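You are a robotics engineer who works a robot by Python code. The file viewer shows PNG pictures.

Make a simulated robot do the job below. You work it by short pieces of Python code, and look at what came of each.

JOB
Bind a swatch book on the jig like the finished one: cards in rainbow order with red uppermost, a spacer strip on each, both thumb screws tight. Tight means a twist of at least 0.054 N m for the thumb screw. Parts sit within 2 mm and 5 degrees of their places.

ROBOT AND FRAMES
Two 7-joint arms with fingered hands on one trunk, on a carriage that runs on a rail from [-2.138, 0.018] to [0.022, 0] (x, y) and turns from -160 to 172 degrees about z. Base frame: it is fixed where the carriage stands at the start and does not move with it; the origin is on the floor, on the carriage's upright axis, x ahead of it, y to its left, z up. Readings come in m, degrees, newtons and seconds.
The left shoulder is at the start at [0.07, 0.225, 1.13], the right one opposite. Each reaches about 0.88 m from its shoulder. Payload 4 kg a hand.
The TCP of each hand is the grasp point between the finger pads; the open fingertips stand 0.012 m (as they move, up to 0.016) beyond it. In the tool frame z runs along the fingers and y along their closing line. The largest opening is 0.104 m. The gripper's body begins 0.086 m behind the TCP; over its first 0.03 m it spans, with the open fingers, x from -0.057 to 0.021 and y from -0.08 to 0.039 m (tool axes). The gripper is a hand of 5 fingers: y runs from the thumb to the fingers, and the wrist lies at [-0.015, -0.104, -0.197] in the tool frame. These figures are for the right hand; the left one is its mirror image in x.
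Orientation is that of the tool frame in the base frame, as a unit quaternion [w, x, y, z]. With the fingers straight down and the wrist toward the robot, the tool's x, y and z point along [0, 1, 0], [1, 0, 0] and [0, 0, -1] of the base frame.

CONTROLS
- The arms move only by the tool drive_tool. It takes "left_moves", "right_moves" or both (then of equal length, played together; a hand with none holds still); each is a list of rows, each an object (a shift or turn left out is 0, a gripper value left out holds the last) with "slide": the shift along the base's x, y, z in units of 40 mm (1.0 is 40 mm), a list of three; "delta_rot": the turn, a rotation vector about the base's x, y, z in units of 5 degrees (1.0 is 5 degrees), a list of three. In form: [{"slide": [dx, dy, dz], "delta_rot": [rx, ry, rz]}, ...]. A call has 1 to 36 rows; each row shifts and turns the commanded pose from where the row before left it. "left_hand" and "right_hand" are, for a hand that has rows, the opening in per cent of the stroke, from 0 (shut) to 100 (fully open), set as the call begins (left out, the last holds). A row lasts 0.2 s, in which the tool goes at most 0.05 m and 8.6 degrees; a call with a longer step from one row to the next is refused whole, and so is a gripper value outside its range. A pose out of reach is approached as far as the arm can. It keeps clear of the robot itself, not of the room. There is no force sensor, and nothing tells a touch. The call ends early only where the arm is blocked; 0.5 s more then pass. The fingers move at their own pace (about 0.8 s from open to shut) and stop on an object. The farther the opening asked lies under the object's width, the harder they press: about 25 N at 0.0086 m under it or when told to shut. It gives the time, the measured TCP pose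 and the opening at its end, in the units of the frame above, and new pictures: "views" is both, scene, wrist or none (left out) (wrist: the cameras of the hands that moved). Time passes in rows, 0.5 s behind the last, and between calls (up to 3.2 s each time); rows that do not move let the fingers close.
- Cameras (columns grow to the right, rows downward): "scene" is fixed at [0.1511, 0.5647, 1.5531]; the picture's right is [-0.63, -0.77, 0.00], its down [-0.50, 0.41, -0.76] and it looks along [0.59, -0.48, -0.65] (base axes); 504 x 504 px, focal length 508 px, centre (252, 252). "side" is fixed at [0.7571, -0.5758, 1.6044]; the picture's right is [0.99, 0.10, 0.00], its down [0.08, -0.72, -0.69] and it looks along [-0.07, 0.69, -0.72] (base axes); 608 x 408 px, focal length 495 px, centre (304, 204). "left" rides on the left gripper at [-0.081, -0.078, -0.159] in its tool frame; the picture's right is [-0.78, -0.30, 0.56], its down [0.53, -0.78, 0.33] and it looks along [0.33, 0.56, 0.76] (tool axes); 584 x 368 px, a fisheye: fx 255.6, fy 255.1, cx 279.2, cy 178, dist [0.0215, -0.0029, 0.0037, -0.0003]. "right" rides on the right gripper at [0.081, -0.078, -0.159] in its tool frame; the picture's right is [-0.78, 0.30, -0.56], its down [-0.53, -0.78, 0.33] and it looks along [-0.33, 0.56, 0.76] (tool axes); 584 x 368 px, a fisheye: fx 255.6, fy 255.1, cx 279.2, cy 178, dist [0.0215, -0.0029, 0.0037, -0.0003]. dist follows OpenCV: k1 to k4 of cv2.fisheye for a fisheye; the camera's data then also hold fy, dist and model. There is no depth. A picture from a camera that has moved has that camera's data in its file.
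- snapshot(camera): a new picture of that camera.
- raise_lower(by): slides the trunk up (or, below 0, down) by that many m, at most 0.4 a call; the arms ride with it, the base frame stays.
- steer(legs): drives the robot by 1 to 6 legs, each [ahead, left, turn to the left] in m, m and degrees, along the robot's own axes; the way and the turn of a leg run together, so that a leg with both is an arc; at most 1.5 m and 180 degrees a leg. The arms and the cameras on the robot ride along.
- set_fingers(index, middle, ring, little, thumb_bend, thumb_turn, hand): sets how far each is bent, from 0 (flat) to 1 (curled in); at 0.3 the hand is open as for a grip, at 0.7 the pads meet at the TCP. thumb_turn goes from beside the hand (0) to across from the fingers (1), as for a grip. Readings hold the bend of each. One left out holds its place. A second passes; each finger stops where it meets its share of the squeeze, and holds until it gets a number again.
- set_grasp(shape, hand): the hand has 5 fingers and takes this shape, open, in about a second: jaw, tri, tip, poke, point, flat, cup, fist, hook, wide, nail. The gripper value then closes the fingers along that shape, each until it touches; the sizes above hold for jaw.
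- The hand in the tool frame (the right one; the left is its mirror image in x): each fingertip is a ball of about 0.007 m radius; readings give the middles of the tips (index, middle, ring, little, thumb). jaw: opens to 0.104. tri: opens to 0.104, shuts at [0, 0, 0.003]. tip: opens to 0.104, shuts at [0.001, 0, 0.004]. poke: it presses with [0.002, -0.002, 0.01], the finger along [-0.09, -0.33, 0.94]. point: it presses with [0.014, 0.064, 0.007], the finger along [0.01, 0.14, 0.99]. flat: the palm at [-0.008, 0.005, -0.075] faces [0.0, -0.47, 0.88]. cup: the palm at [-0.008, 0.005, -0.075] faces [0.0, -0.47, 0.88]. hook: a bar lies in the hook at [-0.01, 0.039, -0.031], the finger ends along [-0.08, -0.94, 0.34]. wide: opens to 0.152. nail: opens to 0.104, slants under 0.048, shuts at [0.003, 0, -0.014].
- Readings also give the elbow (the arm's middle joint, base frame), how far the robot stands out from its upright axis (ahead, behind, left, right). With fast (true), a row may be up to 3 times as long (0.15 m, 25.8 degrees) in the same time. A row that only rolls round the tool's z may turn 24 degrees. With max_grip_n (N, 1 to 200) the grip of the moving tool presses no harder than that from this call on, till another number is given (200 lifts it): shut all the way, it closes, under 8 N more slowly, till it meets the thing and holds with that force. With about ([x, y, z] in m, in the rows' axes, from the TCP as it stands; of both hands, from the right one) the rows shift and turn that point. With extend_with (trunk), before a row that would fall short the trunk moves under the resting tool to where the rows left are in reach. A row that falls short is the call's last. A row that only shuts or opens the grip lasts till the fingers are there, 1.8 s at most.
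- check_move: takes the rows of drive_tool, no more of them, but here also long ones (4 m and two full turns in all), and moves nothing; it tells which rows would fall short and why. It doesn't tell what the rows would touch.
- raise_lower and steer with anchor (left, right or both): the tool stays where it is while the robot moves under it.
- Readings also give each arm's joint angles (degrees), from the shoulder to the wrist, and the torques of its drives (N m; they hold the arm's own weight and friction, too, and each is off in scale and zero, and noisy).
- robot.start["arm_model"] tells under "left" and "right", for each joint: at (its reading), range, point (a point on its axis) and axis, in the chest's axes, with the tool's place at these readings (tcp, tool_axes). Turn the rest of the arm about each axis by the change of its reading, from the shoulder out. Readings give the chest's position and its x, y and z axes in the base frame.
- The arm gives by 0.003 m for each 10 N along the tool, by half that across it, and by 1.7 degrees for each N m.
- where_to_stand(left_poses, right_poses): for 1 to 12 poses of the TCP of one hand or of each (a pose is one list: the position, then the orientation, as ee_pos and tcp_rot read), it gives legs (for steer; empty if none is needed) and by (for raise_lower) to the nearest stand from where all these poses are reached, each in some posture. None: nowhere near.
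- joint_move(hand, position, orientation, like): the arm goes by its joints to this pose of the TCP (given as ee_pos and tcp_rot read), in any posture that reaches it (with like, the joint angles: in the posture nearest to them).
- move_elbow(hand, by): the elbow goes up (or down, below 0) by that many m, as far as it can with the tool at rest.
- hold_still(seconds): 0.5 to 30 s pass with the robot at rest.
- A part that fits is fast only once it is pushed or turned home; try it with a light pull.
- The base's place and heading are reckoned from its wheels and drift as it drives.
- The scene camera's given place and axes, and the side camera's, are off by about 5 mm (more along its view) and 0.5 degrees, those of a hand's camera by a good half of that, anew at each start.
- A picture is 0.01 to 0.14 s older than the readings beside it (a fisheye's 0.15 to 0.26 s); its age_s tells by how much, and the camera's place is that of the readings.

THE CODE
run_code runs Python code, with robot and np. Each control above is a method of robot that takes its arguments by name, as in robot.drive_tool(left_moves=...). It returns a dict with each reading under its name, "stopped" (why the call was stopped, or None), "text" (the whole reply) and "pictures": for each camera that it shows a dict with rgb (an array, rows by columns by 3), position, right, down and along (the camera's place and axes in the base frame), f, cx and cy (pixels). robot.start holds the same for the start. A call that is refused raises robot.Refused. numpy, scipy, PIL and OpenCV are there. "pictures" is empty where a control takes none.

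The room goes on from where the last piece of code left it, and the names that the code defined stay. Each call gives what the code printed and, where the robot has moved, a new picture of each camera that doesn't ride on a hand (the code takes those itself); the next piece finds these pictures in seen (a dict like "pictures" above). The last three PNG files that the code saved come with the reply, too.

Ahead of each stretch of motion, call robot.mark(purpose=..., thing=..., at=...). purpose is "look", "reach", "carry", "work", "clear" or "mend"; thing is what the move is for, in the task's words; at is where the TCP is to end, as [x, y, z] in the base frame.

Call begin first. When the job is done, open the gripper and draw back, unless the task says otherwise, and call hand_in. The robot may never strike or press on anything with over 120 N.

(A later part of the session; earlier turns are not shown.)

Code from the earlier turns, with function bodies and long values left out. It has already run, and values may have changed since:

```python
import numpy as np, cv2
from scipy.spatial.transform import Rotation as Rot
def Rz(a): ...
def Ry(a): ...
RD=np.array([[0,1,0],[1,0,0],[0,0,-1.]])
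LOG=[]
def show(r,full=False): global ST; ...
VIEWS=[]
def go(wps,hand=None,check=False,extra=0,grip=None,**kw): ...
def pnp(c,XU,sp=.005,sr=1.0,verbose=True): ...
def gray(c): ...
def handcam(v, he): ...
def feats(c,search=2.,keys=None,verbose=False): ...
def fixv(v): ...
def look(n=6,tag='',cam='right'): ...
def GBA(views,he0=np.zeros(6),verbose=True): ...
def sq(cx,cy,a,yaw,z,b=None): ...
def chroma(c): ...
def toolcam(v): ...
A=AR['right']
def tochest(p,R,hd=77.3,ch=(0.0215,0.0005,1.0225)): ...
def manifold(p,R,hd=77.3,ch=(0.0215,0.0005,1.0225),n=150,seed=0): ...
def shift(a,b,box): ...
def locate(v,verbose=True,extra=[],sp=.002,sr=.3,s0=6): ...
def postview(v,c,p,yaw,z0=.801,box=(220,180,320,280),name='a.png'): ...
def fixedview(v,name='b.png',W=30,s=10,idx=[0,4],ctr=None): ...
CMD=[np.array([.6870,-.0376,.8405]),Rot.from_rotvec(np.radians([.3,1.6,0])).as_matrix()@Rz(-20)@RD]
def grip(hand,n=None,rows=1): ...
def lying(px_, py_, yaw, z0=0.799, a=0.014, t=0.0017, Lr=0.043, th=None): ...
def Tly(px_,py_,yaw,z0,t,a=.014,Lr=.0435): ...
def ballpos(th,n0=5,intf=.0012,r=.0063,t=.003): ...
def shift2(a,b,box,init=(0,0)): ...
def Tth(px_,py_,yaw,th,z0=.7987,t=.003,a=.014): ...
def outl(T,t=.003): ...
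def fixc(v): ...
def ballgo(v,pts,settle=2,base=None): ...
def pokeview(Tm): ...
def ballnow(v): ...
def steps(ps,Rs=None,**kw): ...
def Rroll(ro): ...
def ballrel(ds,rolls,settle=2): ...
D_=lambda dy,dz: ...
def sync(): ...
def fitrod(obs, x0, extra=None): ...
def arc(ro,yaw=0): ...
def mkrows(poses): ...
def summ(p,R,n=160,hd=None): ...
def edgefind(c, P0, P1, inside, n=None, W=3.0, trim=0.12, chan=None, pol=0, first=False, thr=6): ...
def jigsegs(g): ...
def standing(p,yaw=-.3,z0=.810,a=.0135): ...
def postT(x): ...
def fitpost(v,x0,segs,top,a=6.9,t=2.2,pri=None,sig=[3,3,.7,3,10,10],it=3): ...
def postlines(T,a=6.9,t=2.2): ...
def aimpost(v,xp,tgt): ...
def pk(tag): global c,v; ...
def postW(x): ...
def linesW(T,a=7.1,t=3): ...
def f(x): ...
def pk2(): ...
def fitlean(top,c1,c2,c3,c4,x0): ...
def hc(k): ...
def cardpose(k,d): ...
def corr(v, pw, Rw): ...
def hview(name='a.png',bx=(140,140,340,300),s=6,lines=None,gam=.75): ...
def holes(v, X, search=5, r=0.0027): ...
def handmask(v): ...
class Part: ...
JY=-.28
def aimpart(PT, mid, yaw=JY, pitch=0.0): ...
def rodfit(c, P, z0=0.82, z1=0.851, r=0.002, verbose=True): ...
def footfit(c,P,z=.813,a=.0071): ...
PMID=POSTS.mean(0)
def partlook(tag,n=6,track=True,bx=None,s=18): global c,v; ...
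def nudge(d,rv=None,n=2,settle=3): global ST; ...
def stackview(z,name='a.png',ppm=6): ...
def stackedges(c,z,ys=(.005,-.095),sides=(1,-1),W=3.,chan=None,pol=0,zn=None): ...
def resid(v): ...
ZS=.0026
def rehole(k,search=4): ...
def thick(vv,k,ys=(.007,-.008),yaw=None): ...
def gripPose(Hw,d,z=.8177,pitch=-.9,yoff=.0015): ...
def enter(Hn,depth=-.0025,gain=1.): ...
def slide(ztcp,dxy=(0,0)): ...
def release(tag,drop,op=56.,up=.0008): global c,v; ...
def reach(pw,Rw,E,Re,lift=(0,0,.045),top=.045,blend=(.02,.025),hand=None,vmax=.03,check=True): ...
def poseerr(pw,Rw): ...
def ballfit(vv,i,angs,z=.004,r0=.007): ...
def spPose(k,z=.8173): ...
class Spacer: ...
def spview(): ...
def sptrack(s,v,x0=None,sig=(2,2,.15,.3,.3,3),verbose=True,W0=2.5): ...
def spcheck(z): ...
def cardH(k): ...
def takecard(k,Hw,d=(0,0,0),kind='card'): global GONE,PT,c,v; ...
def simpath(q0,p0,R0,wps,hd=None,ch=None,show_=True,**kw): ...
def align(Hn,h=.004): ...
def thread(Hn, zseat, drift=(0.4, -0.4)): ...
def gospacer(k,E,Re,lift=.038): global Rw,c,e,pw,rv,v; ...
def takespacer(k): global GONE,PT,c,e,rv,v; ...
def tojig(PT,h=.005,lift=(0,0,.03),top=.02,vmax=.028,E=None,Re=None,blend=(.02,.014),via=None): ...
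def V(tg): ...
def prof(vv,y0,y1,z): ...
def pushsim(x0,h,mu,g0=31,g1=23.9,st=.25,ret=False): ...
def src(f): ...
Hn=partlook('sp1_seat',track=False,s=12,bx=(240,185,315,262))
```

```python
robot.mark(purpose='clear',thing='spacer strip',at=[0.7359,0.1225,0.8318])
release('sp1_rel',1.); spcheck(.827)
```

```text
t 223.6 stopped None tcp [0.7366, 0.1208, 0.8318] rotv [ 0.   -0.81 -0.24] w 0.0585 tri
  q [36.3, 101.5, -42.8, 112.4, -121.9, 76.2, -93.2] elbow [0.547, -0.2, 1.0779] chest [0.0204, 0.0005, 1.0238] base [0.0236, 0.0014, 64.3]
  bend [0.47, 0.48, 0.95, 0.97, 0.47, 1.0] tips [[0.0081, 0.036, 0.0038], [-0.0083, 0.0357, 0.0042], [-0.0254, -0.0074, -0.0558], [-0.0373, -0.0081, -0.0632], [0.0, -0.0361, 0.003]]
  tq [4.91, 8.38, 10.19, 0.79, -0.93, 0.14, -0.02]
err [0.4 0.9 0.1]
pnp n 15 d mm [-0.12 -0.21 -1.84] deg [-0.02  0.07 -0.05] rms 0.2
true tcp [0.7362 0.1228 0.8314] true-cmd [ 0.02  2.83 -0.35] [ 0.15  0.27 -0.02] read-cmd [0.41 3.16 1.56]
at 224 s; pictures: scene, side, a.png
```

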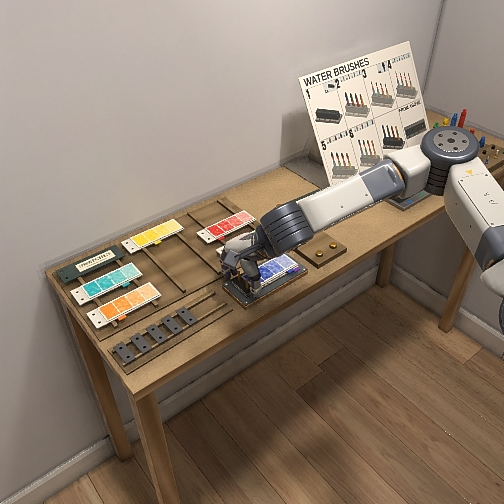

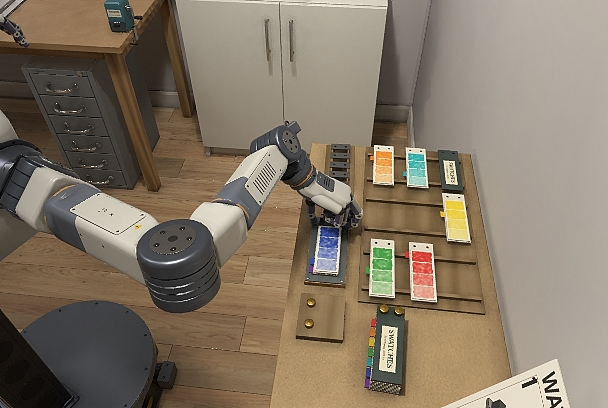

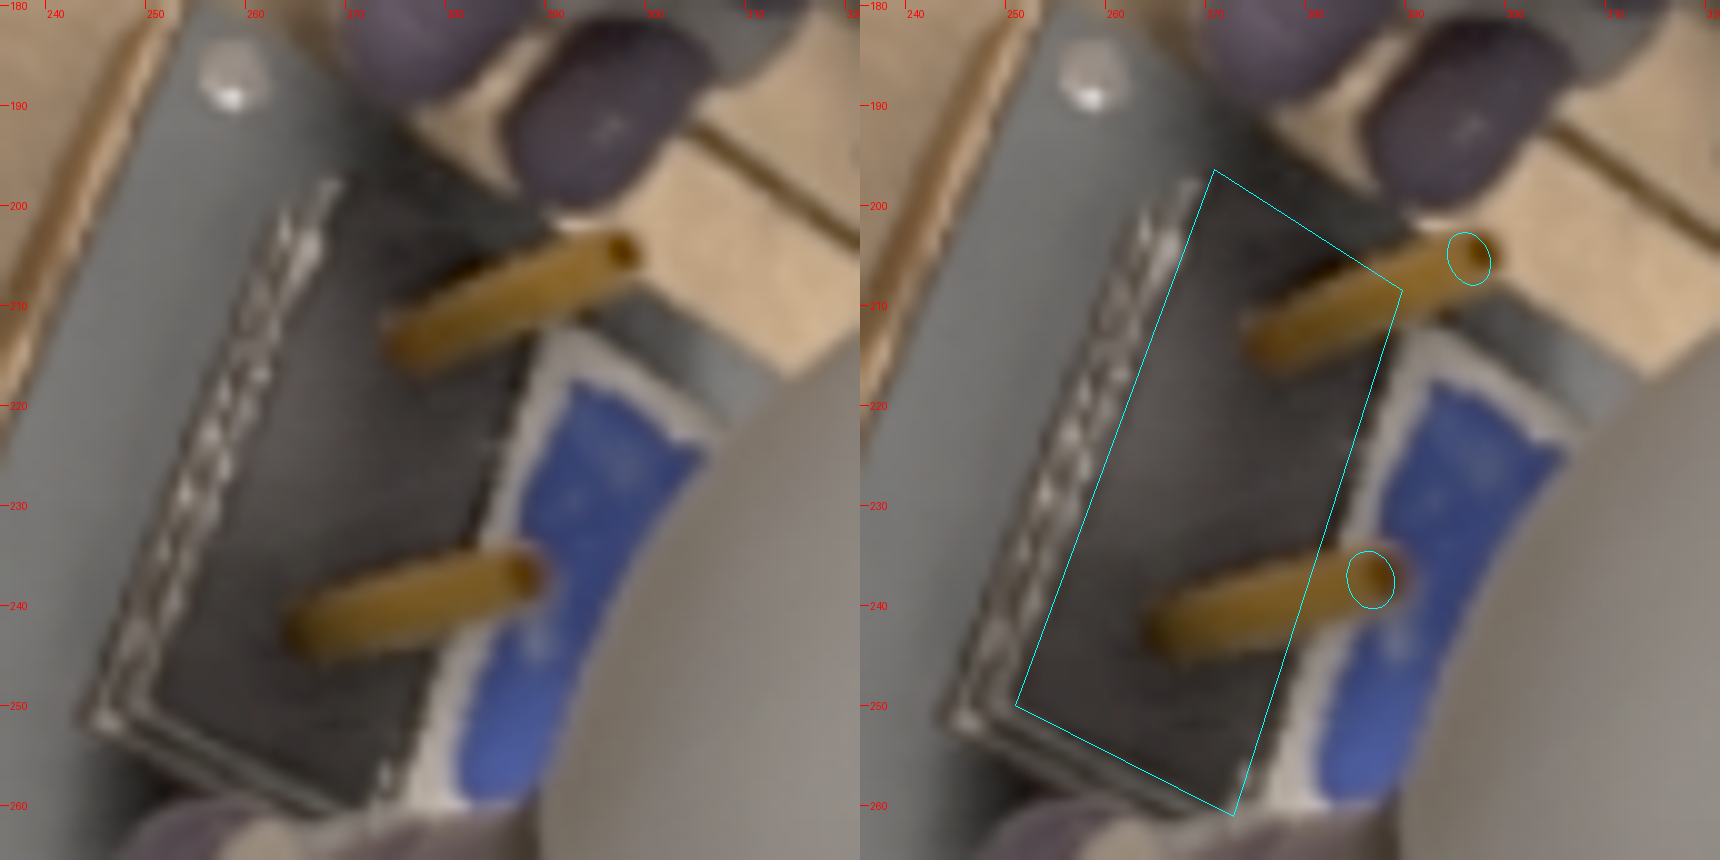

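```python
print({k:ST[k] for k in ST if k.startswith('left') and 'finger' not in k and 'torq' not in k}); print([ (k,ST[k]) for k in ST if 'stand' in k or 'out' in k])
print(A.rng)
print([ (round(l.get('clock',0)),l['robot x, y, heading']) for i,l in enumerate(LOG) if i==0 or abs(l['robot x, y, heading'][2]-LOG[i-1]['robot x, y, heading'][2])>1])
TG={}
for k,d in (('teal',.062),('green',.05),('yellow',.087),('orange',.073),('red',.062),('front',.062)):
    TG[k]=gripPose(cardH(k),d,z=.818)
    TG[k+'_jig']=(np.r_[PMID[:2],0]+[0,-d,.845],Rz(JY)@Ry(-.9)@RD)
for k in ('sp2','sp4','sp6'): TG[k]=spPose(k)
TG['spjig']=(np.r_[PMID[:2],.85],Rz(JY)@Ry(-.9)@RD)
import time; t0=time.time()
for hd in (80,85,88,92):
    print('--- heading',hd)
    for k,(p,R) in TG.items():
        M=manifold(p,R,hd,ST['chest position'],n=40); M=[m for m in M if m[2][5]>0]
        if M:
            b=max(M,key=lambda m:m[1]); print(k,p.round(3),len(M),'best margin %.0f'%b[1],'swivel %.0f'%b[0],b[2].round(0),b[3].round(2))
        else: print(k,p.round(3),'none')
    print(time.time()-t0)
```

```text
{'left_ee_pos': [-0.1298, 0.4912, 0.9659], 'left_tcp_rot': [-0.001, 0.224, 0.975, -0.001], 'left_width': 0.1036, 'left_shape': 'jaw', 'left_bend': [0.3, 0.3, 0.3, 0.3, 0.3, 0.97], 'left_joint angles': [22.9, 74.6, 19.4, 136.3, 82.9, -104.0, 40.9], 'left_elbow': [-0.4267, 0.3492, 0.9534]}
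[("right joints allow a turn about the tool's z of", [40.0, -50.0]), ('stands out', [0.462, 1.131, 2.205, 0.66])]
[[ -66.  170.]
 [ -23.  147.]
 [-147.  147.]
 [   2.  144.]
 [-164.  164.]
 [-115.  115.]
 [-172.  172.]]
[(12, [0.0229, 0.0009, 77.3]), (71, [0.0236, 0.0014, 64.3])]
--- heading 80
teal [0.927 0.327 0.818] 11 best margin 39 swivel 83 [  96.   73. -102.   41. -115.   63. -123.] [0.59 0.09 1.03]
teal_jig [0.737 0.059 0.845] 7 best margin 26 swivel -113 [ 71.  23.  82. 118. 131.  89. 128.] [0.45 0.29 0.93]
green [0.845 0.034 0.818] 9 best margin 32 swivel -111 [ 71.  36.  88.  93. 132.  78. 134.] [0.51 0.24 0.94]
green_jig [0.737 0.071 0.845] 8 best margin 26 swivel -114 [ 70.  22.  81. 118. 130.  89. 130.] [0.45 0.29 0.92]
yellow [1.003 0.148 0.818] 9 best margin 23 swivel 87 [  88.   85.  -91.   29. -106.   55. -149.] [0.59 0.02 1.02]
yellow_jig [0.737 0.034 0.845] 7 best margin 25 swivel -32 [145.  27.  96. 118. 112.  29.  84.] [0.45 0.17 1.26]
orange [0.849 0.317 0.818] 13 best margin 40 swivel 87 [ 102.   85. -105.   72. -124.   74. -107.] [0.59 0.02 1.03]
orange_jig [0.737 0.048 0.845] 7 best margin 25 swivel -113 [ 71.  25.  83. 118. 131.  90. 126.] [0.46 0.28 0.93]
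red [0.923 0.021 0.818] 10 best margin 32 swivel -33 [138.  52. 101.  71.  72.  27. 132.] [0.55 0.11 1.17]
red_jig [0.737 0.059 0.845] 7 best margin 26 swivel -113 [ 71.  23.  82. 118. 131.  89. 128.] [0.45 0.29 0.93]
front [1.005 0.326 0.818] none
front_jig [0.737 0.059 0.845] 7 best margin 26 swivel -113 [ 71.  23.  82. 118. 131.  89. 128.] [0.45 0.29 0.93]
sp2 [0.746 0.253 0.817] 14 best margin 40 swivel 77 [  50.  104.  -61.  104. -122.   75.  -90.] [ 0.57 -0.07  1.08]
sp4 [0.745 0.321 0.817] 12 best margin 30 swivel 88 [  78.   91.  -80.   96. -128.   85.  -94.] [ 0.59 -0.01  1.02]
sp6 [0.743 0.389 0.817] 10 best margin 28 swivel 91 [  80.   79.  -80.   86. -130.   87.  -94.] [0.59 0.05 1.01]
spjig [0.737 0.121 0.85 ] 9 best margin 28 swivel -116 [ 70.  16.  77. 116. 127.  87. 138.] [0.42 0.31 0.92]
13.168309450149536
--- heading 85
teal [0.927 0.327 0.818] 11 best margin 42 swivel 88 [  88.   82.  -90.   44. -119.   65. -124.] [0.59 0.09 1.02]
teal_jig [0.737 0.059 0.845] 8 best margin 25 swivel -112 [ 70.  31.  85. 117. 131.  90. 125.] [0.47 0.3  0.93]
green [0.845 0.034 0.818] 11 best margin 31 swivel -110 [ 69.  44.  91.  92. 133.  78. 132.] [0.52 0.24 0.94]
green_jig [0.737 0.071 0.845] 8 best margin 26 swivel -113 [ 70.  29.  85. 117. 131.  89. 127.] [0.46 0.3  0.93]
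yellow [1.003 0.148 0.818] 9 best margin 21 swivel 88 [ 102.   91. -105.   28. -105.   54. -151.] [0.59 0.03 1.02]
yellow_jig [0.737 0.034 0.845] 7 best margin 27 swivel -39 [141.  32.  88. 117. 111.  36.  87.] [0.46 0.21 1.24]
orange [0.849 0.317 0.818] 13 best margin 41 swivel 85 [  57.   94.  -62.   74. -123.   72. -107.] [0.59 0.02 1.03]
orange_jig [0.737 0.048 0.845] 8 best margin 26 swivel -36 [144.  31.  91. 117. 111.  32.  87.] [0.45 0.2  1.25]
red [0.923 0.021 0.818] 12 best margin 32 swivel -107 [ 71.  56.  91.  69. 129.  69. 140.] [0.56 0.19 0.97]
red_jig [0.737 0.059 0.845] 8 best margin 25 swivel -112 [ 70.  31.  85. 117. 131.  90. 125.] [0.47 0.3  0.93]
front [1.005 0.326 0.818] none
front_jig [0.737 0.059 0.845] 8 best margin 25 swivel -112 [ 70.  31.  85. 117. 131.  90. 125.] [0.47 0.3  0.93]
sp2 [0.746 0.253 0.817] 10 best margin 36 swivel 83 [  76.  111.  -83.  106. -125.   78.  -95.] [ 0.57 -0.08  1.05]
sp4 [0.745 0.321 0.817] 12 best margin 34 swivel 84 [  70.  100.  -75.   98. -126.   81.  -93.] [ 0.58 -0.01  1.04]
sp6 [0.743 0.389 0.817] 13 best margin 31 swivel 87 [ 114.   88. -116.   88. -127.   84.  -93.] [0.59 0.05 1.03]
spjig [0.737 0.121 0.85 ] 8 best margin 27 swivel -116 [ 69.  23.  80. 116. 129.  88. 135.] [0.43 0.32 0.92]
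28.1456618309021
--- heading 88
teal [0.927 0.327 0.818] 11 best margin 43 swivel 88 [  91.   86.  -93.   45. -119.   64. -124.] [0.59 0.09 1.02]
teal_jig [0.737 0.059 0.845] 7 best margin 26 swivel -37 [144.  33.  88. 116. 111.  33.  88.] [0.45 0.22 1.25]
green [0.845 0.034 0.818] 12 best margin 33 swivel -44 [137.  49.  88.  91. 100.  36. 107.] [0.52 0.19 1.18]
green_jig [0.737 0.071 0.845] 7 best margin 26 swivel -112 [ 70.  34.  87. 116. 131.  89. 126.] [0.46 0.31 0.93]
yellow [1.003 0.148 0.818] 9 best margin 18 swivel 94 [ 111.   95. -107.   27. -110.   55. -154.] [0.59 0.04 1.01]
yellow_jig [0.737 0.034 0.845] 6 best margin 28 swivel -43 [140.  36.  84. 116. 111.  41.  88.] [0.47 0.22 1.23]
orange [0.849 0.317 0.818] 14 best margin 46 swivel 74 [  38.  101.  -52.   75. -115.   66. -104.] [0.58 0.03 1.07]
orange_jig [0.737 0.048 0.845] 6 best margin 28 swivel -40 [142.  34.  86. 116. 111.  37.  88.] [0.46 0.22 1.24]
red [0.923 0.021 0.818] 12 best margin 33 swivel -107 [ 70.  60.  94.  68. 128.  69. 139.] [0.56 0.19 0.97]
red_jig [0.737 0.059 0.845] 7 best margin 26 swivel -37 [144.  33.  88. 116. 111.  33.  88.] [0.45 0.22 1.25]
front [1.005 0.326 0.818] none
front_jig [0.737 0.059 0.845] 7 best margin 26 swivel -37 [144.  33.  88. 116. 111.  33.  88.] [0.45 0.22 1.25]
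sp2 [0.746 0.253 0.817] 10 best margin 32 swivel 81 [  76.  115.  -84.  106. -124.   76.  -95.] [ 0.56 -0.07  1.06]
sp4 [0.745 0.321 0.817] 14 best margin 35 swivel 84 [  75.  104.  -80.   99. -125.   80.  -93.] [ 0.58 -0.01  1.04]
sp6 [0.743 0.389 0.817] 13 best margin 31 swivel 88 [  83.   93.  -85.   90. -127.   84.  -94.] [0.59 0.05 1.02]
spjig [0.737 0.121 0.85 ] 8 best margin 27 swivel -116 [ 69.  28.  83. 116. 129.  88. 134.] [0.43 0.33 0.92]
43.964548110961914
--- heading 92
teal [0.927 0.327 0.818] 10 best margin 44 swivel 89 [  98.   92. -100.   46. -119.   64. -126.] [0.58 0.1  1.02]
teal_jig [0.737 0.059 0.845] 7 best margin 28 swivel -43 [142.  38.  81. 115. 110.  39.  90.] [0.46 0.24 1.23]
green [0.845 0.034 0.818] 11 best margin 35 swivel -51 [135.  54.  82.  89. 103.  41. 108.] [0.53 0.21 1.16]
green_jig [0.737 0.071 0.845] 7 best margin 26 swivel -40 [144.  36.  83. 115. 110.  36.  90.] [0.45 0.24 1.24]
yellow [1.003 0.148 0.818] 8 best margin 15 swivel 76 [  77.   98.  -91.   23.  -90.   50. -157.] [0.58 0.06 1.03]
yellow_jig [0.737 0.034 0.845] 7 best margin 29 swivel -48 [139.  41.  78. 115. 111.  46.  90.] [0.47 0.24 1.21]
orange [0.849 0.317 0.818] 15 best margin 37 swivel 91 [  96.  104.  -96.   75. -127.   74. -111.] [0.58 0.03 1.02]
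orange_jig [0.737 0.048 0.845] 7 best margin 29 swivel -45 [141.  39.  80. 115. 111.  42.  90.] [0.47 0.24 1.22]
red [0.923 0.021 0.818] 11 best margin 35 swivel -104 [ 69.  67.  98.  66. 127.  68. 137.] [0.56 0.2  0.98]
red_jig [0.737 0.059 0.845] 7 best margin 28 swivel -43 [142.  38.  81. 115. 110.  39.  90.] [0.46 0.24 1.23]
front [1.005 0.326 0.818] none
front_jig [0.737 0.059 0.845] 7 best margin 28 swivel -43 [142.  38.  81. 115. 110.  39.  90.] [0.46 0.24 1.23]
sp2 [0.746 0.253 0.817] 10 best margin 25 swivel 78 [  75.  122.  -85.  107. -123.   73.  -95.] [ 0.55 -0.07  1.07]
sp4 [0.745 0.321 0.817] 15 best margin 34 swivel 87 [  85.  110.  -89.  100. -127.   81.  -96.] [ 0.57 -0.01  1.03]
sp6 [0.743 0.389 0.817] 14 best margin 42 swivel 69 [  27.  105.  -44.   91. -116.   72.  -87.] [0.57 0.07 1.1 ]
spjig [0.737 0.121 0.85 ] 8 best margin 26 swivel -115 [ 68.  34.  85. 115. 130.  89. 132.] [0.44 0.34 0.92]
60.3681161403656
at 224 s; pictures: none, as the robot has not moved
```

```python
def simseq(q0,p0,R0,names,hd,verbose=True):
    q=np.array(q0,float); p=np.array(p0); R=R0; res=[]
    for k in names:
        pt,Rt=TG[k] if isinstance(k,str) else k
        wps=[(np.r_[p[:2],max(p[2]+.005,.872)],None),(np.r_[pt[:2],.872],Rt),(pt,Rt)]
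        o=simpath(q,p,R,wps,hd=hd,show_=False,vmax=.035,blend=(.02,.02)); Q=np.array([x[0] for x in o])
        mar=np.minimum(Q-A.rng[:,0],A.rng[:,1]-Q).min(0); q=Q[-1]; p=pt; R=Rt
        if verbose: print('  ',k if isinstance(k,str) else pt.round(3),'mar',mar.min().round(0),'j',mar.argmin()+1,'end',q.round(0),'el',o[-1][1].round(2),'maxstep',np.abs(np.diff(Q,axis=0)).max().round(0),'err %.4f'%max(x[2] for x in o))
    return q,p,R
for k in ('sp2','sp3','sp4','sp5','sp6'): TG[k]=spPose(k,.8178)
B0=np.array([.0236,.0014,0])
seq=['teal','teal_jig','sp2','spjig','green','green_jig','sp3','spjig','yellow','yellow_jig','sp4','spjig','orange','orange_jig','sp5','spjig','red','red_jig','sp6','spjig']
o=simpath(ST['right_joint angles'],CMD[0],CMD[1],[(CMD[0]+[0,0,.045],None)],show_=False); q1=o[-1][0]
for hd in (72,75,78):
    print('heading',hd); D=Rz(hd-64.3)
    simseq(q1,D@(CMD[0]+[0,0,.045]-B0)+B0,D@CMD[1],seq,hd)
```

```text
heading 72
   teal mar 7.0 j 5 end [  72.   53.  -36.   32. -156.   72. -135.] el [0.57 0.11 0.97] maxstep 16.0 err 0.0000
   teal_jig mar 7.0 j 5 end [  43.  128.  -66.  118. -114.   55.  -94.] el [ 0.48 -0.21  1.17] maxstep 14.0 err 0.0000
   sp2 mar 18.0 j 2 end [  26.   87.  -26.  101. -130.   86.  -96.] el [ 0.59 -0.08  1.01] maxstep 11.0 err 0.0000
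   spjig mar 24.0 j 6 end [  36.  120.  -53.  115. -114.   63.  -90.] el [ 0.52 -0.17  1.16] maxstep 11.0 err 0.0000
   green mar 24.0 j 2 end [  40.  118.  -69.   93. -108.   45. -109.] el [ 0.52 -0.18  1.14] maxstep 6.0 err 0.0000
   green_jig mar 19.0 j 2 end [  40.  127.  -63.  117. -114.   55.  -92.] el [ 0.49 -0.2   1.17] maxstep 7.0 err 0.0000
   sp3 mar 14.0 j 6 end [  30.   74.  -19.   97. -140.   96. -104.] el [ 0.59 -0.04  0.95] maxstep 13.0 err 0.0000
   spjig mar 15.0 j 6 end [  33.  121.  -52.  115. -113.   61.  -89.] el [ 0.52 -0.17  1.17] maxstep 18.0 err 0.0000
   yellow mar 9.0 j 5 end [  65.   66.  -20.   25. -152.   63. -156.] el [0.59 0.03 0.98] maxstep 22.0 err 0.0000
   yellow_jig mar 9.0 j 5 end [  35.  134.  -67.  118. -113.   45.  -92.] el [ 0.46 -0.2   1.21] maxstep 28.0 err 0.0000
   sp4 mar 12.0 j 2 end [ -38.  118.   14.   92. -108.   64.  -81.] el [0.57 0.02 1.14] maxstep 16.0 err 0.0000
   spjig mar 24.0 j 2 end [  29.  123.  -51.  115. -112.   58.  -88.] el [ 0.51 -0.16  1.18] maxstep 19.0 err 0.0000
   orange mar 15.0 j 1 end [-51. 120.  22.  67. -99.  56. -99.] el [0.58 0.05 1.12] maxstep 25.0 err 0.0000
   orange_jig mar 15.0 j 2 end [  38.  131.  -66.  118. -113.   49.  -92.] el [ 0.47 -0.2   1.19] maxstep 29.0 err 0.0000
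   sp5 mar 15.0 j 2 end [ -46.  122.   23.   86. -106.   65.  -82.] el [0.57 0.05 1.14] maxstep 27.0 err 0.0000
   spjig mar 5.0 j 6 end [ -18.   58.   51.  115. -148.  108. -127.] el [ 0.52 -0.13  0.86] maxstep 21.0 err 0.0000
   red mar 6.0 j 6 end [ -17.   65.   56.   72. -146.   80. -152.] el [ 0.55 -0.13  0.9 ] maxstep 8.0 err 0.0000
   red_jig mar 5.0 j 6 end [ -22.   49.   63.  118. -150.  108. -139.] el [ 0.49 -0.15  0.83] maxstep 9.0 err 0.0000
   sp6 mar 3.0 j 6 end [  51.   54.  -28.   80. -156.  100. -112.] el [0.57 0.08 0.91] maxstep 24.0 err 0.0000
   spjig mar 8.0 j 5 end [  32.  121.  -52.  115. -113.   60.  -89.] el [ 0.52 -0.17  1.17] maxstep 21.0 err 0.0000
heading 75
   teal mar 9.0 j 5 end [  67.   59.  -33.   36. -154.   73. -135.] el [0.58 0.11 0.97] maxstep 15.0 err 0.0000
   teal_jig mar 9.0 j 5 end [  45.  132.  -71.  118. -114.   52.  -94.] el [ 0.47 -0.2   1.18] maxstep 13.0 err 0.0000
   sp2 mar 14.0 j 2 end [  27.   97.  -34.  102. -124.   78.  -91.] el [ 0.58 -0.08  1.06] maxstep 8.0 err 0.0000
   spjig mar 22.0 j 2 end [  39.  124.  -60.  116. -114.   60.  -90.] el [ 0.51 -0.17  1.17] maxstep 8.0 err 0.0000
   green mar 20.0 j 2 end [  43.  122.  -75.   94. -107.   43. -110.] el [ 0.52 -0.17  1.15] maxstep 6.0 err 0.0000
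   green_jig mar 15.0 j 2 end [  43.  131.  -68.  118. -114.   53.  -93.] el [ 0.48 -0.19  1.18] maxstep 7.0 err 0.0000
   sp3 mar 16.0 j 2 end [  23.   85.  -21.   98. -132.   88.  -97.] el [ 0.59 -0.05  1.  ] maxstep 12.0 err 0.0000
   spjig mar 21.0 j 6 end [  37.  125.  -59.  116. -113.   59.  -89.] el [ 0.51 -0.16  1.17] maxstep 12.0 err 0.0000
   yellow mar 15.0 j 5 end [  59.   71.  -19.   27. -146.   63. -155.] el [0.59 0.03 0.98] maxstep 25.0 err 0.0000
   yellow_jig mar 9.0 j 2 end [  38.  137.  -72.  118. -113.   42.  -93.] el [ 0.46 -0.19  1.21] maxstep 33.0 err 0.0000
   sp4 mar 9.0 j 2 end [ -30.  113.    9.   94. -112.   67.  -82.] el [0.58 0.01 1.13] maxstep 16.0 err 0.0000
   spjig mar 20.0 j 2 end [  32.  127.  -57.  116. -112.   55.  -88.] el [ 0.51 -0.15  1.19] maxstep 19.0 err 0.0000
   orange mar 19.0 j 2 end [ -45.  114.   18.   69. -102.   58.  -99.] el [0.58 0.04 1.11] maxstep 25.0 err 0.0000
   orange_jig mar 11.0 j 2 end [  41.  134.  -71.  118. -113.   47.  -93.] el [ 0.47 -0.19  1.2 ] maxstep 32.0 err 0.0000
   sp5 mar 11.0 j 2 end [ -41.  116.   19.   88. -109.   67.  -83.] el [0.58 0.04 1.13] maxstep 27.0 err 0.0000
   spjig mar 21.0 j 2 end [  35.  126.  -58.  116. -112.   57.  -89.] el [ 0.51 -0.16  1.18] maxstep 30.0 err 0.0000
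   red mar 20.0 j 2 end [  39.  113.  -71.   71.  -93.   41. -129.] el [ 0.55 -0.14  1.12] maxstep 9.0 err 0.0000
   red_jig mar 12.0 j 2 end [  39.  133.  -69.  118. -113.   48.  -92.] el [ 0.47 -0.19  1.2 ] maxstep 9.0 err 0.0000
   sp6 mar 13.0 j 2 end [ -48.  122.   23.   82. -105.   65.  -83.] el [0.57 0.08 1.13] maxstep 23.0 err 0.0000
   spjig mar 3.0 j 6 end [ -21.   54.   58.  116. -150.  109. -131.] el [ 0.52 -0.12  0.85] maxstep 21.0 err 0.0000
heading 78
   teal mar 12.0 j 5 end [  62.   64.  -31.   39. -151.   74. -134.] el [0.58 0.11 0.97] maxstep 14.0 err 0.0000
   teal_jig mar 11.0 j 2 end [  47.  136.  -75.  118. -114.   50.  -95.] el [ 0.47 -0.19  1.18] maxstep 12.0 err 0.0000
   sp2 mar 10.0 j 2 end [  29.  105.  -43.  104. -120.   72.  -88.] el [ 0.58 -0.07  1.09] maxstep 7.0 err 0.0000
   spjig mar 18.0 j 2 end [  42.  128.  -65.  116. -113.   57.  -90.] el [ 0.5  -0.16  1.18] maxstep 7.0 err 0.0000
   green mar 16.0 j 2 end [  46.  125.  -80.   93. -105.   41. -111.] el [ 0.51 -0.16  1.15] maxstep 6.0 err 0.0000
   green_jig mar 11.0 j 2 end [  45.  134.  -73.  118. -114.   51.  -93.] el [ 0.47 -0.18  1.19] maxstep 7.0 err 0.0000
   sp3 mar 12.0 j 2 end [  23.   97.  -31.  100. -123.   79.  -90.] el [ 0.59 -0.04  1.06] maxstep 9.0 err 0.0000
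   spjig mar 18.0 j 2 end [  41.  129.  -64.  116. -113.   56.  -90.] el [ 0.5  -0.15  1.18] maxstep 9.0 err 0.0000
   yellow mar 16.0 j 7 end [  50.   77.  -19.   28. -139.   62. -154.] el [0.59 0.03 0.98] maxstep 26.0 err 0.0000
   yellow_jig mar 5.0 j 2 end [  41.  140.  -77.  118. -112.   41.  -94.] el [ 0.45 -0.18  1.22] maxstep 28.0 err 0.0000
   sp4 mar 6.0 j 2 end [ -18.  106.    2.   95. -116.   72.  -85.] el [0.58 0.   1.11] maxstep 16.0 err 0.0000
   spjig mar 16.0 j 2 end [  34.  130.  -63.  116. -111.   52.  -88.] el [ 0.5  -0.14  1.2 ] maxstep 16.0 err 0.0000
   orange mar 16.0 j 2 end [ -37.  108.   14.   71. -107.   61. -100.] el [0.59 0.04 1.1 ] maxstep 25.0 err 0.0000
   orange_jig mar 8.0 j 2 end [  42.  138.  -76.  118. -113.   44.  -94.] el [ 0.46 -0.18  1.21] maxstep 31.0 err 0.0000
   sp5 mar 8.0 j 2 end [ -33.  110.   15.   90. -113.   70.  -84.] el [0.58 0.04 1.11] maxstep 23.0 err 0.0000
   spjig mar 17.0 j 2 end [  37.  129.  -64.  116. -112.   54.  -89.] el [ 0.5  -0.15  1.19] maxstep 30.0 err 0.0000
   red mar 16.0 j 2 end [  44.  116.  -78.   71.  -91.   39. -131.] el [ 0.54 -0.13  1.12] maxstep 9.0 err 0.0000
   red_jig mar 8.0 j 2 end [  42.  137.  -74.  118. -113.   46.  -93.] el [ 0.46 -0.18  1.2 ] maxstep 9.0 err 0.0000
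   sp6 mar 9.0 j 2 end [ -43.  117.   20.   84. -108.   67.  -83.] el [0.57 0.08 1.13] maxstep 26.0 err 0.0000
   spjig mar 2.0 j 6 end [ -23.   51.   64.  116. -152.  110. -135.] el [ 0.51 -0.1   0.83] maxstep 22.0 err 0.0000
at 224 s; pictures: none, as the robot has not moved
```

```python
robot.mark(purpose='clear',thing='spacer strip',at=[0.736,0.123,0.878])
r=go([(CMD[0]+[0,0,.046],None)],vmax=.02)
Hw=cardH('teal'); pw,Rw=gripPose(Hw,.062,z=.818,yoff=.0012)
robot.mark(purpose='reach',thing='teal card',at=[float(x) for x in pw])
r=robot.steer(legs=[[0,0,10.5]]); show(r); print(r['text'][:300])
p,R=sync()
```

```text
t 225.0 stopped None tcp [0.7368, 0.1203, 0.878] rotv [ 0.   -0.81 -0.32] w 0.0585 tri
  q [38.2, 102.3, -37.1, 111.8, -117.8, 81.5, -98.0] elbow [0.5476, -0.2027, 1.0808] chest [0.0204, 0.0005, 1.0238] base [0.0236, 0.0014, 64.3]
  bend [0.47, 0.48, 0.95, 0.96, 0.47, 1.0] tips [[0.0081, 0.036, 0.0038], [-0.0083, 0.0357, 0.0042], [-0.0254, -0.0074, -0.0558], [-0.0365, -0.0086, -0.0614], [0.0, -0.0361, 0.003]]
  tq [4.16, 8.41, 9.39, 1.26, -0.83, 0.04, 0.03]
  rows 5 err mm [0.6 0.4 0.3] deg [ 0.05  0.09 -0.12]
t 226.3 stopped None tcp [0.7016, 0.2486, 0.8776] rotv [-0.08 -0.89 10.39] w 0.0583 tri
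  q [38.2, 102.3, -37.1, 111.8, -117.8, 81.5, -98.0] elbow [0.5749, -0.1071, 1.0809] chest [0.0207, 0.0004, 1.0238] base [0.0221, -0.0005, 74.9]
  bend [0.47, 0.48, 0.95, 0.96, 0.47, 1.0] tips [[0.0081, 0.036, 0.0038], [-0.0083, 0.0357, 0.0042], [-0.0254, -0.0074, -0.0558], [-0.0365, -0.0086, -0.0614], [0.0, -0.0361, 0.003]]
  tq [4.88, 8.51, 9.79, 0.53, -0.88, 0.04, -0.06]
clock: 226.3
left_ee_pos: [-0.2178, 0.4566, 0.966]
left_tcp_rot: [0.0, 0.132, 0.991, 0.0]
left_width: 0.1036
left_shape: jaw
left_bend: [0.3, 0.3, 0.3, 0.3, 0.3, 0.97]
left_fingertips: [[-0.006, 0.0585, 0.0027], [0.0104, 0.0587, 0.004], [0.0284, 0.0596, 0.0004], [0.042, 0.057, -0.0185], [-0.0007, -0
cmd by check [0.7022 0.2493 0.8783] mine [0.7362 0.1199 0.8777]
at 226 s; pictures: scene, side
```

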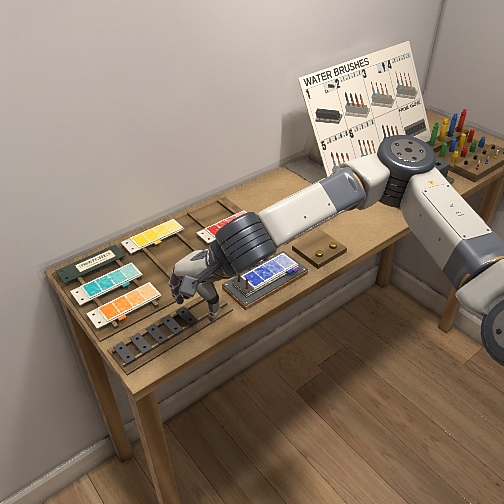

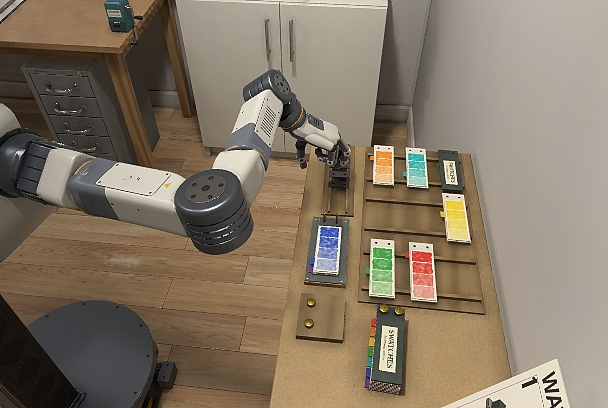

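```python
CMD[0]=p.copy(); CMD[1]=Rz(10.6)@CMD[1]; HD=74.9
print(np.degrees(Rot.from_matrix(R@CMD[1].T).as_rotvec()).round(2))
v=look(6,'after_steer2'); c=locate(v,sp=.004,sr=.5); resid(v)
print(v['obs'].keys())
hview(bx=(60,60,420,340),s=4)
```

```text
[-0.12  0.   -0.01]
pnp n 17 d mm [-1.12  3.76 -0.62] deg [-0.1 -0.2  0.1] rms 0.16
true tcp [0.7007 0.2523 0.877 ] true-cmd [-1.56  3.02 -1.24] [-0.07  0.21 -0.03] read-cmd [-1.1  -0.6  -1.06]
{'orange_a': [-0.04, -0.05], 'orange_b': [-0.01, 0.03], 'teal_a': [0.02, -0.0], 'teal_b': [0.05, 0.03], 'front_a': [-0.19, -0.06], 'yellow_a': [-0.01, 0.01], 'yellow_b': [0.01, -0.03], 'sp6_a': [0.02, -0.01], 'sp6_b': [0.11, 0.03], 'sp5_a': [-0.02, -0.11], 'sp5_b': [0.09, 0.09], 'sp4_a': [-0.04, 0.02], 'sp4_b': [0.05, -0.11], 'sp3_a': [-0.1, 0.07], 'sp3_b': [0.04, 0.0], 'sp2_a': [-0.05, 0.06], 'j4': [0.53, 0.7]}
dict_keys(['orange_a', 'orange_b', 'teal_a', 'teal_b', 'front_a', 'yellow_a', 'yellow_b', 'sp6_a', 'sp6_b', 'sp5_a', 'sp5_b', 'sp4_a', 'sp4_b', 'sp3_a', 'sp3_b', 'sp2_a', 'j4'])
tips [[0.7369, 0.2659, 0.8737], [0.7395, 0.2497, 0.8733], [0.6674, 0.2449, 0.8736]]
at 226 s; pictures: a.png
```

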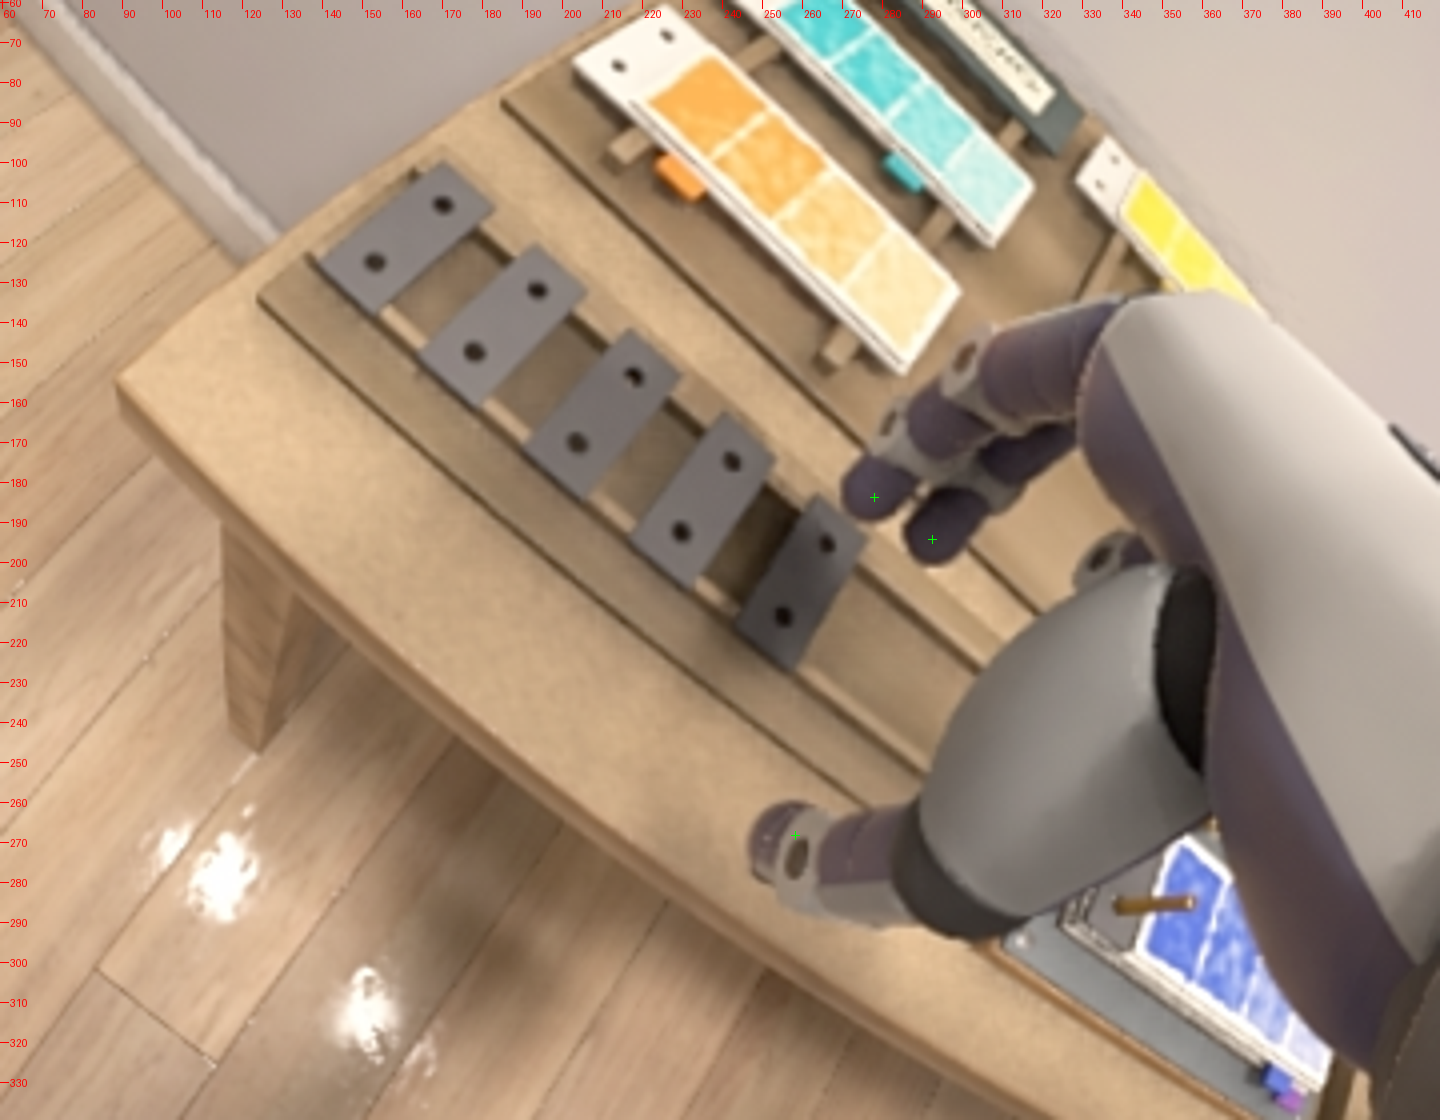

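```python
E=np.array([-.8,3.2,-2.0]); Re=np.array([-.05,.2,0.])
pn=pw+[0,0,.004]-E/1e3; Rn=Rot.from_rotvec(np.radians(Re)).as_matrix().T@Rw
wps=[(pn+[0,0,.04],Rn),(pn,Rn)]
o=simpath(ST['right_joint angles'],CMD[0],CMD[1],wps,vmax=.03,blend=(.022,))
r=go(wps,check=True,vmax=.03,blend=(.022,))
if 'every row is in reach' in r['text']:
    r=go(wps,vmax=.03,blend=(.022,),extra=2)
    v=look(6,'teal_hover'); c=locate(v); resid(v); e,rv=poseerr(pw,Rw); hview(bx=(140,100,380,320),s=5)
```

```text
[0.711 0.252 0.878] [  38.  102.  -37.  110. -118.   81.  -99.] [ 0.57 -0.1   1.08] 0.0000
[0.73  0.259 0.876] [  38.   99.  -35.  105. -120.   82. -101.] [ 0.58 -0.09  1.07] 0.0000
[0.756 0.267 0.875] [  38.   94.  -33.   99. -122.   84. -105.] [ 0.59 -0.07  1.05] 0.0000
[0.782 0.276 0.873] [  39.   89.  -30.   92. -126.   85. -110.] [ 0.59 -0.06  1.02] 0.0000
[0.807 0.284 0.872] [  42.   83.  -29.   85. -131.   87. -115.] [ 0.59 -0.03  1.  ] 0.0000
[0.833 0.292 0.87 ] [  46.   78.  -29.   78. -136.   88. -120.] [ 0.59 -0.01  0.98] 0.0000
[0.859 0.301 0.868] [  52.   73.  -30.   69. -141.   87. -125.] [0.59 0.02 0.97] 0.0000
[0.885 0.309 0.867] [  59.   68.  -31.   59. -146.   85. -129.] [0.59 0.05 0.97] 0.0000
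[0.91  0.318 0.865] [  66.   63.  -33.   47. -151.   81. -134.] [0.58 0.08 0.97] 0.0000
[0.928 0.324 0.848] [  71.   59.  -34.   37. -154.   76. -136.] [0.58 0.11 0.98] 0.0000
[0.928 0.324 0.831] [  68.   59.  -34.   37. -154.   74. -135.] [0.58 0.11 0.97] 0.0000
[0.928 0.324 0.824] [  67.   59.  -34.   37. -153.   74. -135.] [0.58 0.11 0.97] 0.0000
12 every row is in reach
right fingertips at the last pose, as now bent (base frame): [[0.964, 0.332, 0.82], [0.964, 0.314, 0.821], [0.92, 0.299, 0.88], [0.919, 0.287, 0.885], [0.891, 0.325, 0.82]]
t 229.2 stopped None tcp [0.9287, 0.3244, 0.8243] rotv [ 0.08 -1.05 -0.65] w 0.0583 tri
  q [70.5, 60.6, -43.9, 36.4, -146.6, 71.9, -132.5] elbow [0.5808, 0.1014, 0.9804] chest [0.021, 0.0009, 1.0254] base [0.0221, -0.0005, 74.9]
  bend [0.47, 0.48, 0.95, 0.96, 0.47, 1.0] tips [[0.0081, 0.036, 0.0038], [-0.0083, 0.0357, 0.0042], [-0.0254, -0.0074, -0.0558], [-0.0365, -0.0086, -0.0614], [0.0, -0.0361, 0.003]]
  tq [13.39, 4.65, 6.17, 6.18, -0.89, -0.2, -0.01]
  rows 14 err mm [0.6 0.7 0.3] deg [0.03 0.05 0.25]
pnp n 6 d mm [-0.05  1.57 -1.77] deg [ 0.1  -0.24 -0.07] rms 0.06
true tcp [0.9293 0.3252 0.8225] true-cmd [ 1.28  1.44 -1.48] [ 0.14 -0.17  0.24] read-cmd [ 0.77 -0.3   0.1 ]
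{'orange_a': [0.01, 0.04], 'orange_b': [-0.02, -0.01], 'teal_a': [0.06, -0.03], 'teal_b': [-0.02, -0.05], 'front_a': [-0.09, 0.13], 'front_b': [0.05, -0.05]}
pose err mm [ 2.08 -1.76  4.52] deg [ 0.19 -0.37  0.24]
tips [[0.9675, 0.3315, 0.8196], [0.967, 0.3151, 0.8191], [0.8953, 0.3243, 0.8188]]
at 229 s; pictures: scene, side, a.png
```

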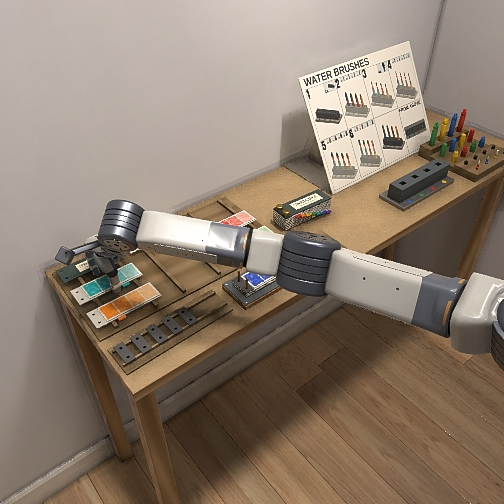

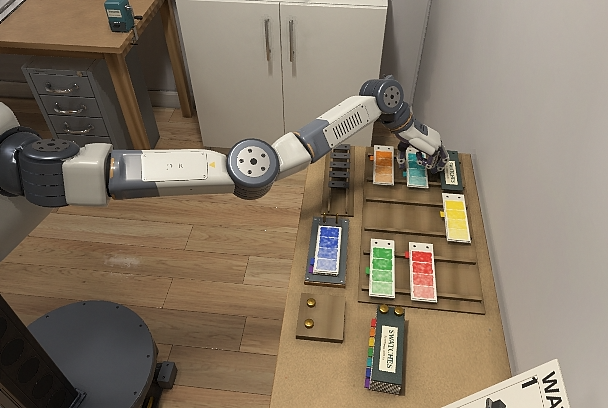

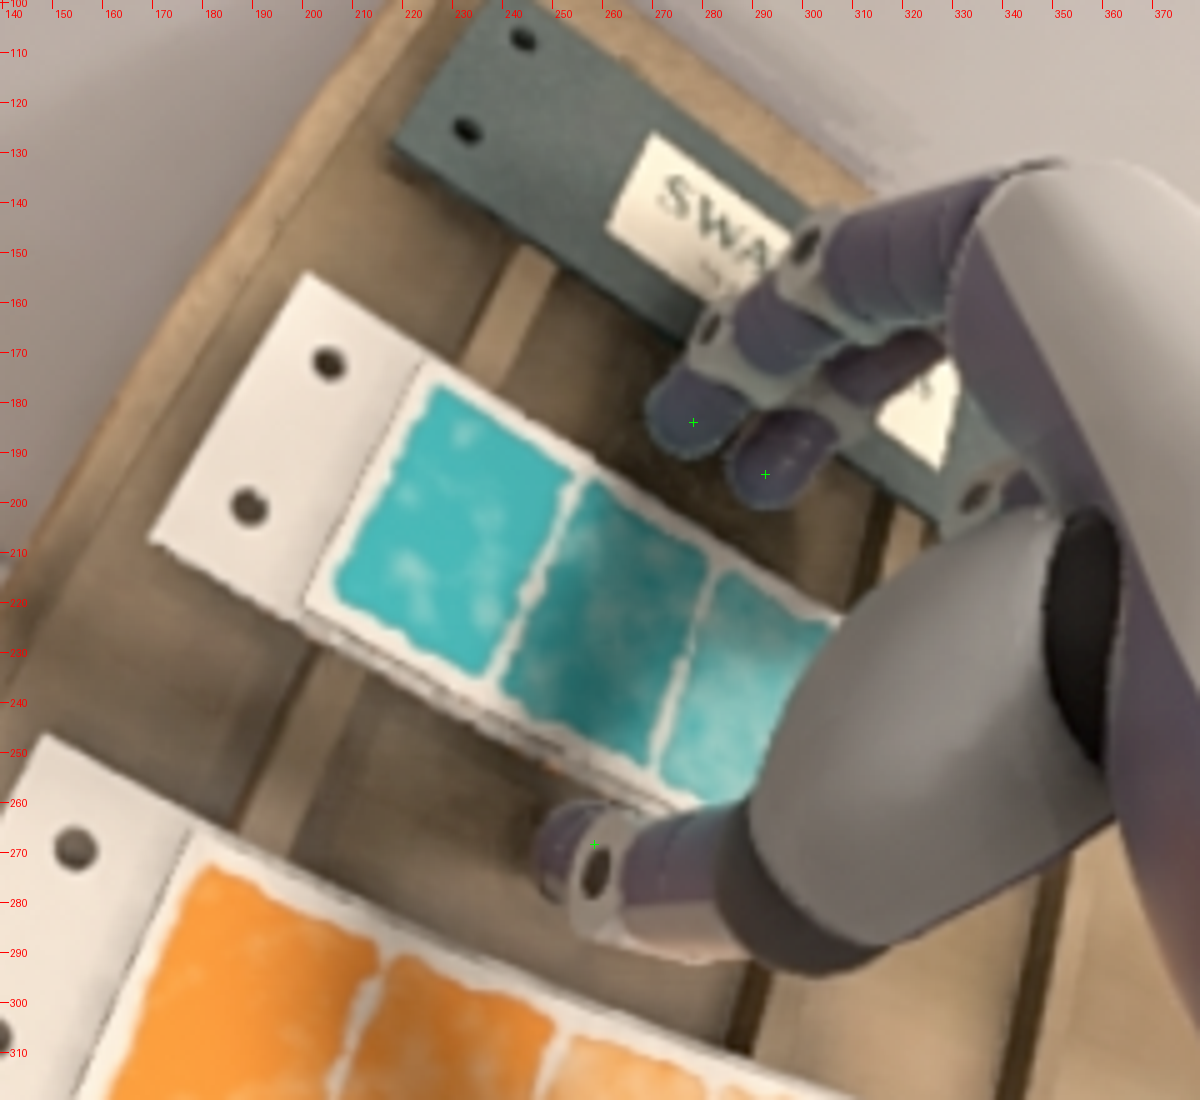

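```python
r=nudge(-e,-rv*[.5,1,1],n=2,settle=3)
v=look(6,'teal_down'); c=locate(v); e,rv=poseerr(pw,Rw)
```

```text
t 230.2 None q [70.6, 60.0, -44.0, 35.7, -146.6, 72.2, -132.1] tq [13.76, 4.1, 5.13, 6.75, -0.65, -0.19, 0.05] w 0.0583 err [0.7 1.4 0.3]
pnp n 6 d mm [-0.14  1.17 -3.45] deg [ 0.08 -0.32 -0.01] rms 0.07
true tcp [0.9262 0.3281 0.8175] true-cmd [ 0.19  2.59 -1.98] [0.19 0.1  0.07] read-cmd [-0.55  1.22  1.15]
pose err mm [-1.08  1.16 -0.5 ] deg [ 0.15  0.28 -0.16]
at 230 s; pictures: scene, side
```

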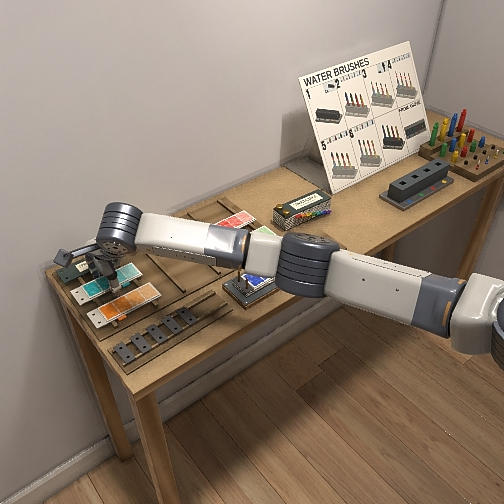

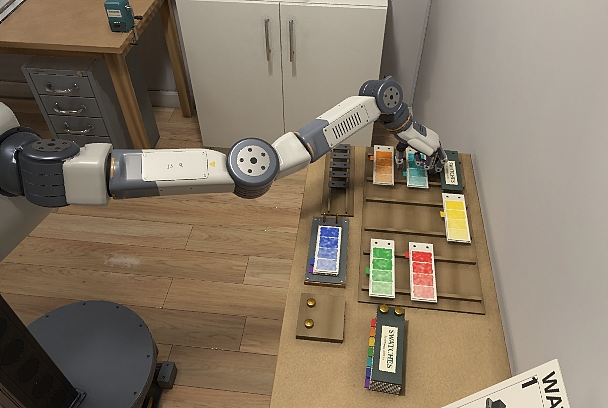

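```python
for x in VIEWS:
    if 'ptrue' in x and any(s in x['tag'] for s in ('grip','down','lift')): print(x['tag'],x['ptrue'].round(4),np.degrees(Rot.from_matrix(x['Rtrue']@RD.T).as_rotvec()).round(2))
print(ZS)
```

```text
nail down [ 0.6877 -0.0365  0.7933] [-0.01 -0.38  1.21]
nail lift [ 0.6856 -0.036   0.806 ] [ 0.17 -0.02  1.08]
p2down [ 1.0075 -0.0913  0.7917] [-0.02 -0.23 -7.71]
p2grip [ 1.0069 -0.0913  0.792 ] [-0.02 -0.2  -7.74]
p2lift [ 1.0069 -0.0914  0.7987] [-0.02 -0.23 -7.76]
back_down [0.9234 0.1729 0.8184] [ 0.21 -0.2  -0.61]
back_grip [0.9239 0.1736 0.8194] [ 0.25 -0.21 -0.61]
back_lift [0.9249 0.1728 0.8392] [ 0.3  -0.2  -0.63]
purple_down [0.8465 0.1757 0.8194] [-0.25 -0.09 -0.92]
purple_down [0.8464 0.1757 0.8194] [-0.25 -0.09 -0.92]
purple_grip [0.847  0.1762 0.8208] [-0.26 -0.13 -0.95]
purple_lift [0.8467 0.1751 0.8381] [-0.2  -0.17 -0.92]
purple_down2 [0.8466 0.1751 0.8161] [-0.27 -0.17 -0.95]
purple_grip2 [0.8465 0.1751 0.816 ] [-0.28 -0.11 -0.93]
purple_down3 [0.8477 0.1747 0.819 ] [-0.15 -0.92 -0.85]
purple_down4 [0.8487 0.1756 0.8177] [-0.22 -0.86  9.05]
purple_grip3 [0.8487 0.1758 0.8178] [-0.19 -0.89  9.02]
purple_lift2 [0.8488 0.1762 0.8378] [-0.13 -0.86  8.99]
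sp0_down [0.7476 0.1856 0.8167] [-0.23 -0.85  1.28]
sp0_down2 [0.7469 0.1845 0.8179] [-0.2  -0.85  1.26]
sp0_grip [0.7476 0.1839 0.8178] [-0.2  -0.83  1.25]
sp0_lift [0.7476 0.1838 0.8379] [-0.14 -0.94  1.3 ]
blue_down [1.001  0.0198 0.8177] [ 0.01 -0.88 -0.99]
blue_grip [1.0009 0.0196 0.817 ] [ 0.22 -0.92 -1.03]
sp1_down [0.7473 0.2178 0.8183] [ 0.15 -0.87  1.43]
sp1_down2 [0.7473 0.2181 0.8172] [ 0.21 -0.87  1.45]
sp1_grip [0.7472 0.2181 0.8166] [ 0.23 -0.88  1.42]
sp1b_down [0.7489 0.2107 0.8185] [  0.14  -0.95 -16.26]
sp1b_down2 [0.7482 0.2096 0.8176] [  0.17  -0.94 -16.28]
sp1b_grip [0.7483 0.2096 0.8177] [  0.16  -0.93 -16.29]
sp1c_down [0.749  0.2087 0.8175] [  0.08  -0.89 -11.98]
sp1c_grip [0.7489 0.2086 0.8175] [  0.08  -0.91 -12.02]
sp1c_lift [0.7489 0.2083 0.8296] [-0.12 -1.01 -0.06]
teal_down [0.9262 0.3281 0.8175] [ 0.13 -0.62 -1.07]
0.0026
at 230 s; pictures: none, as the robot has not moved
```

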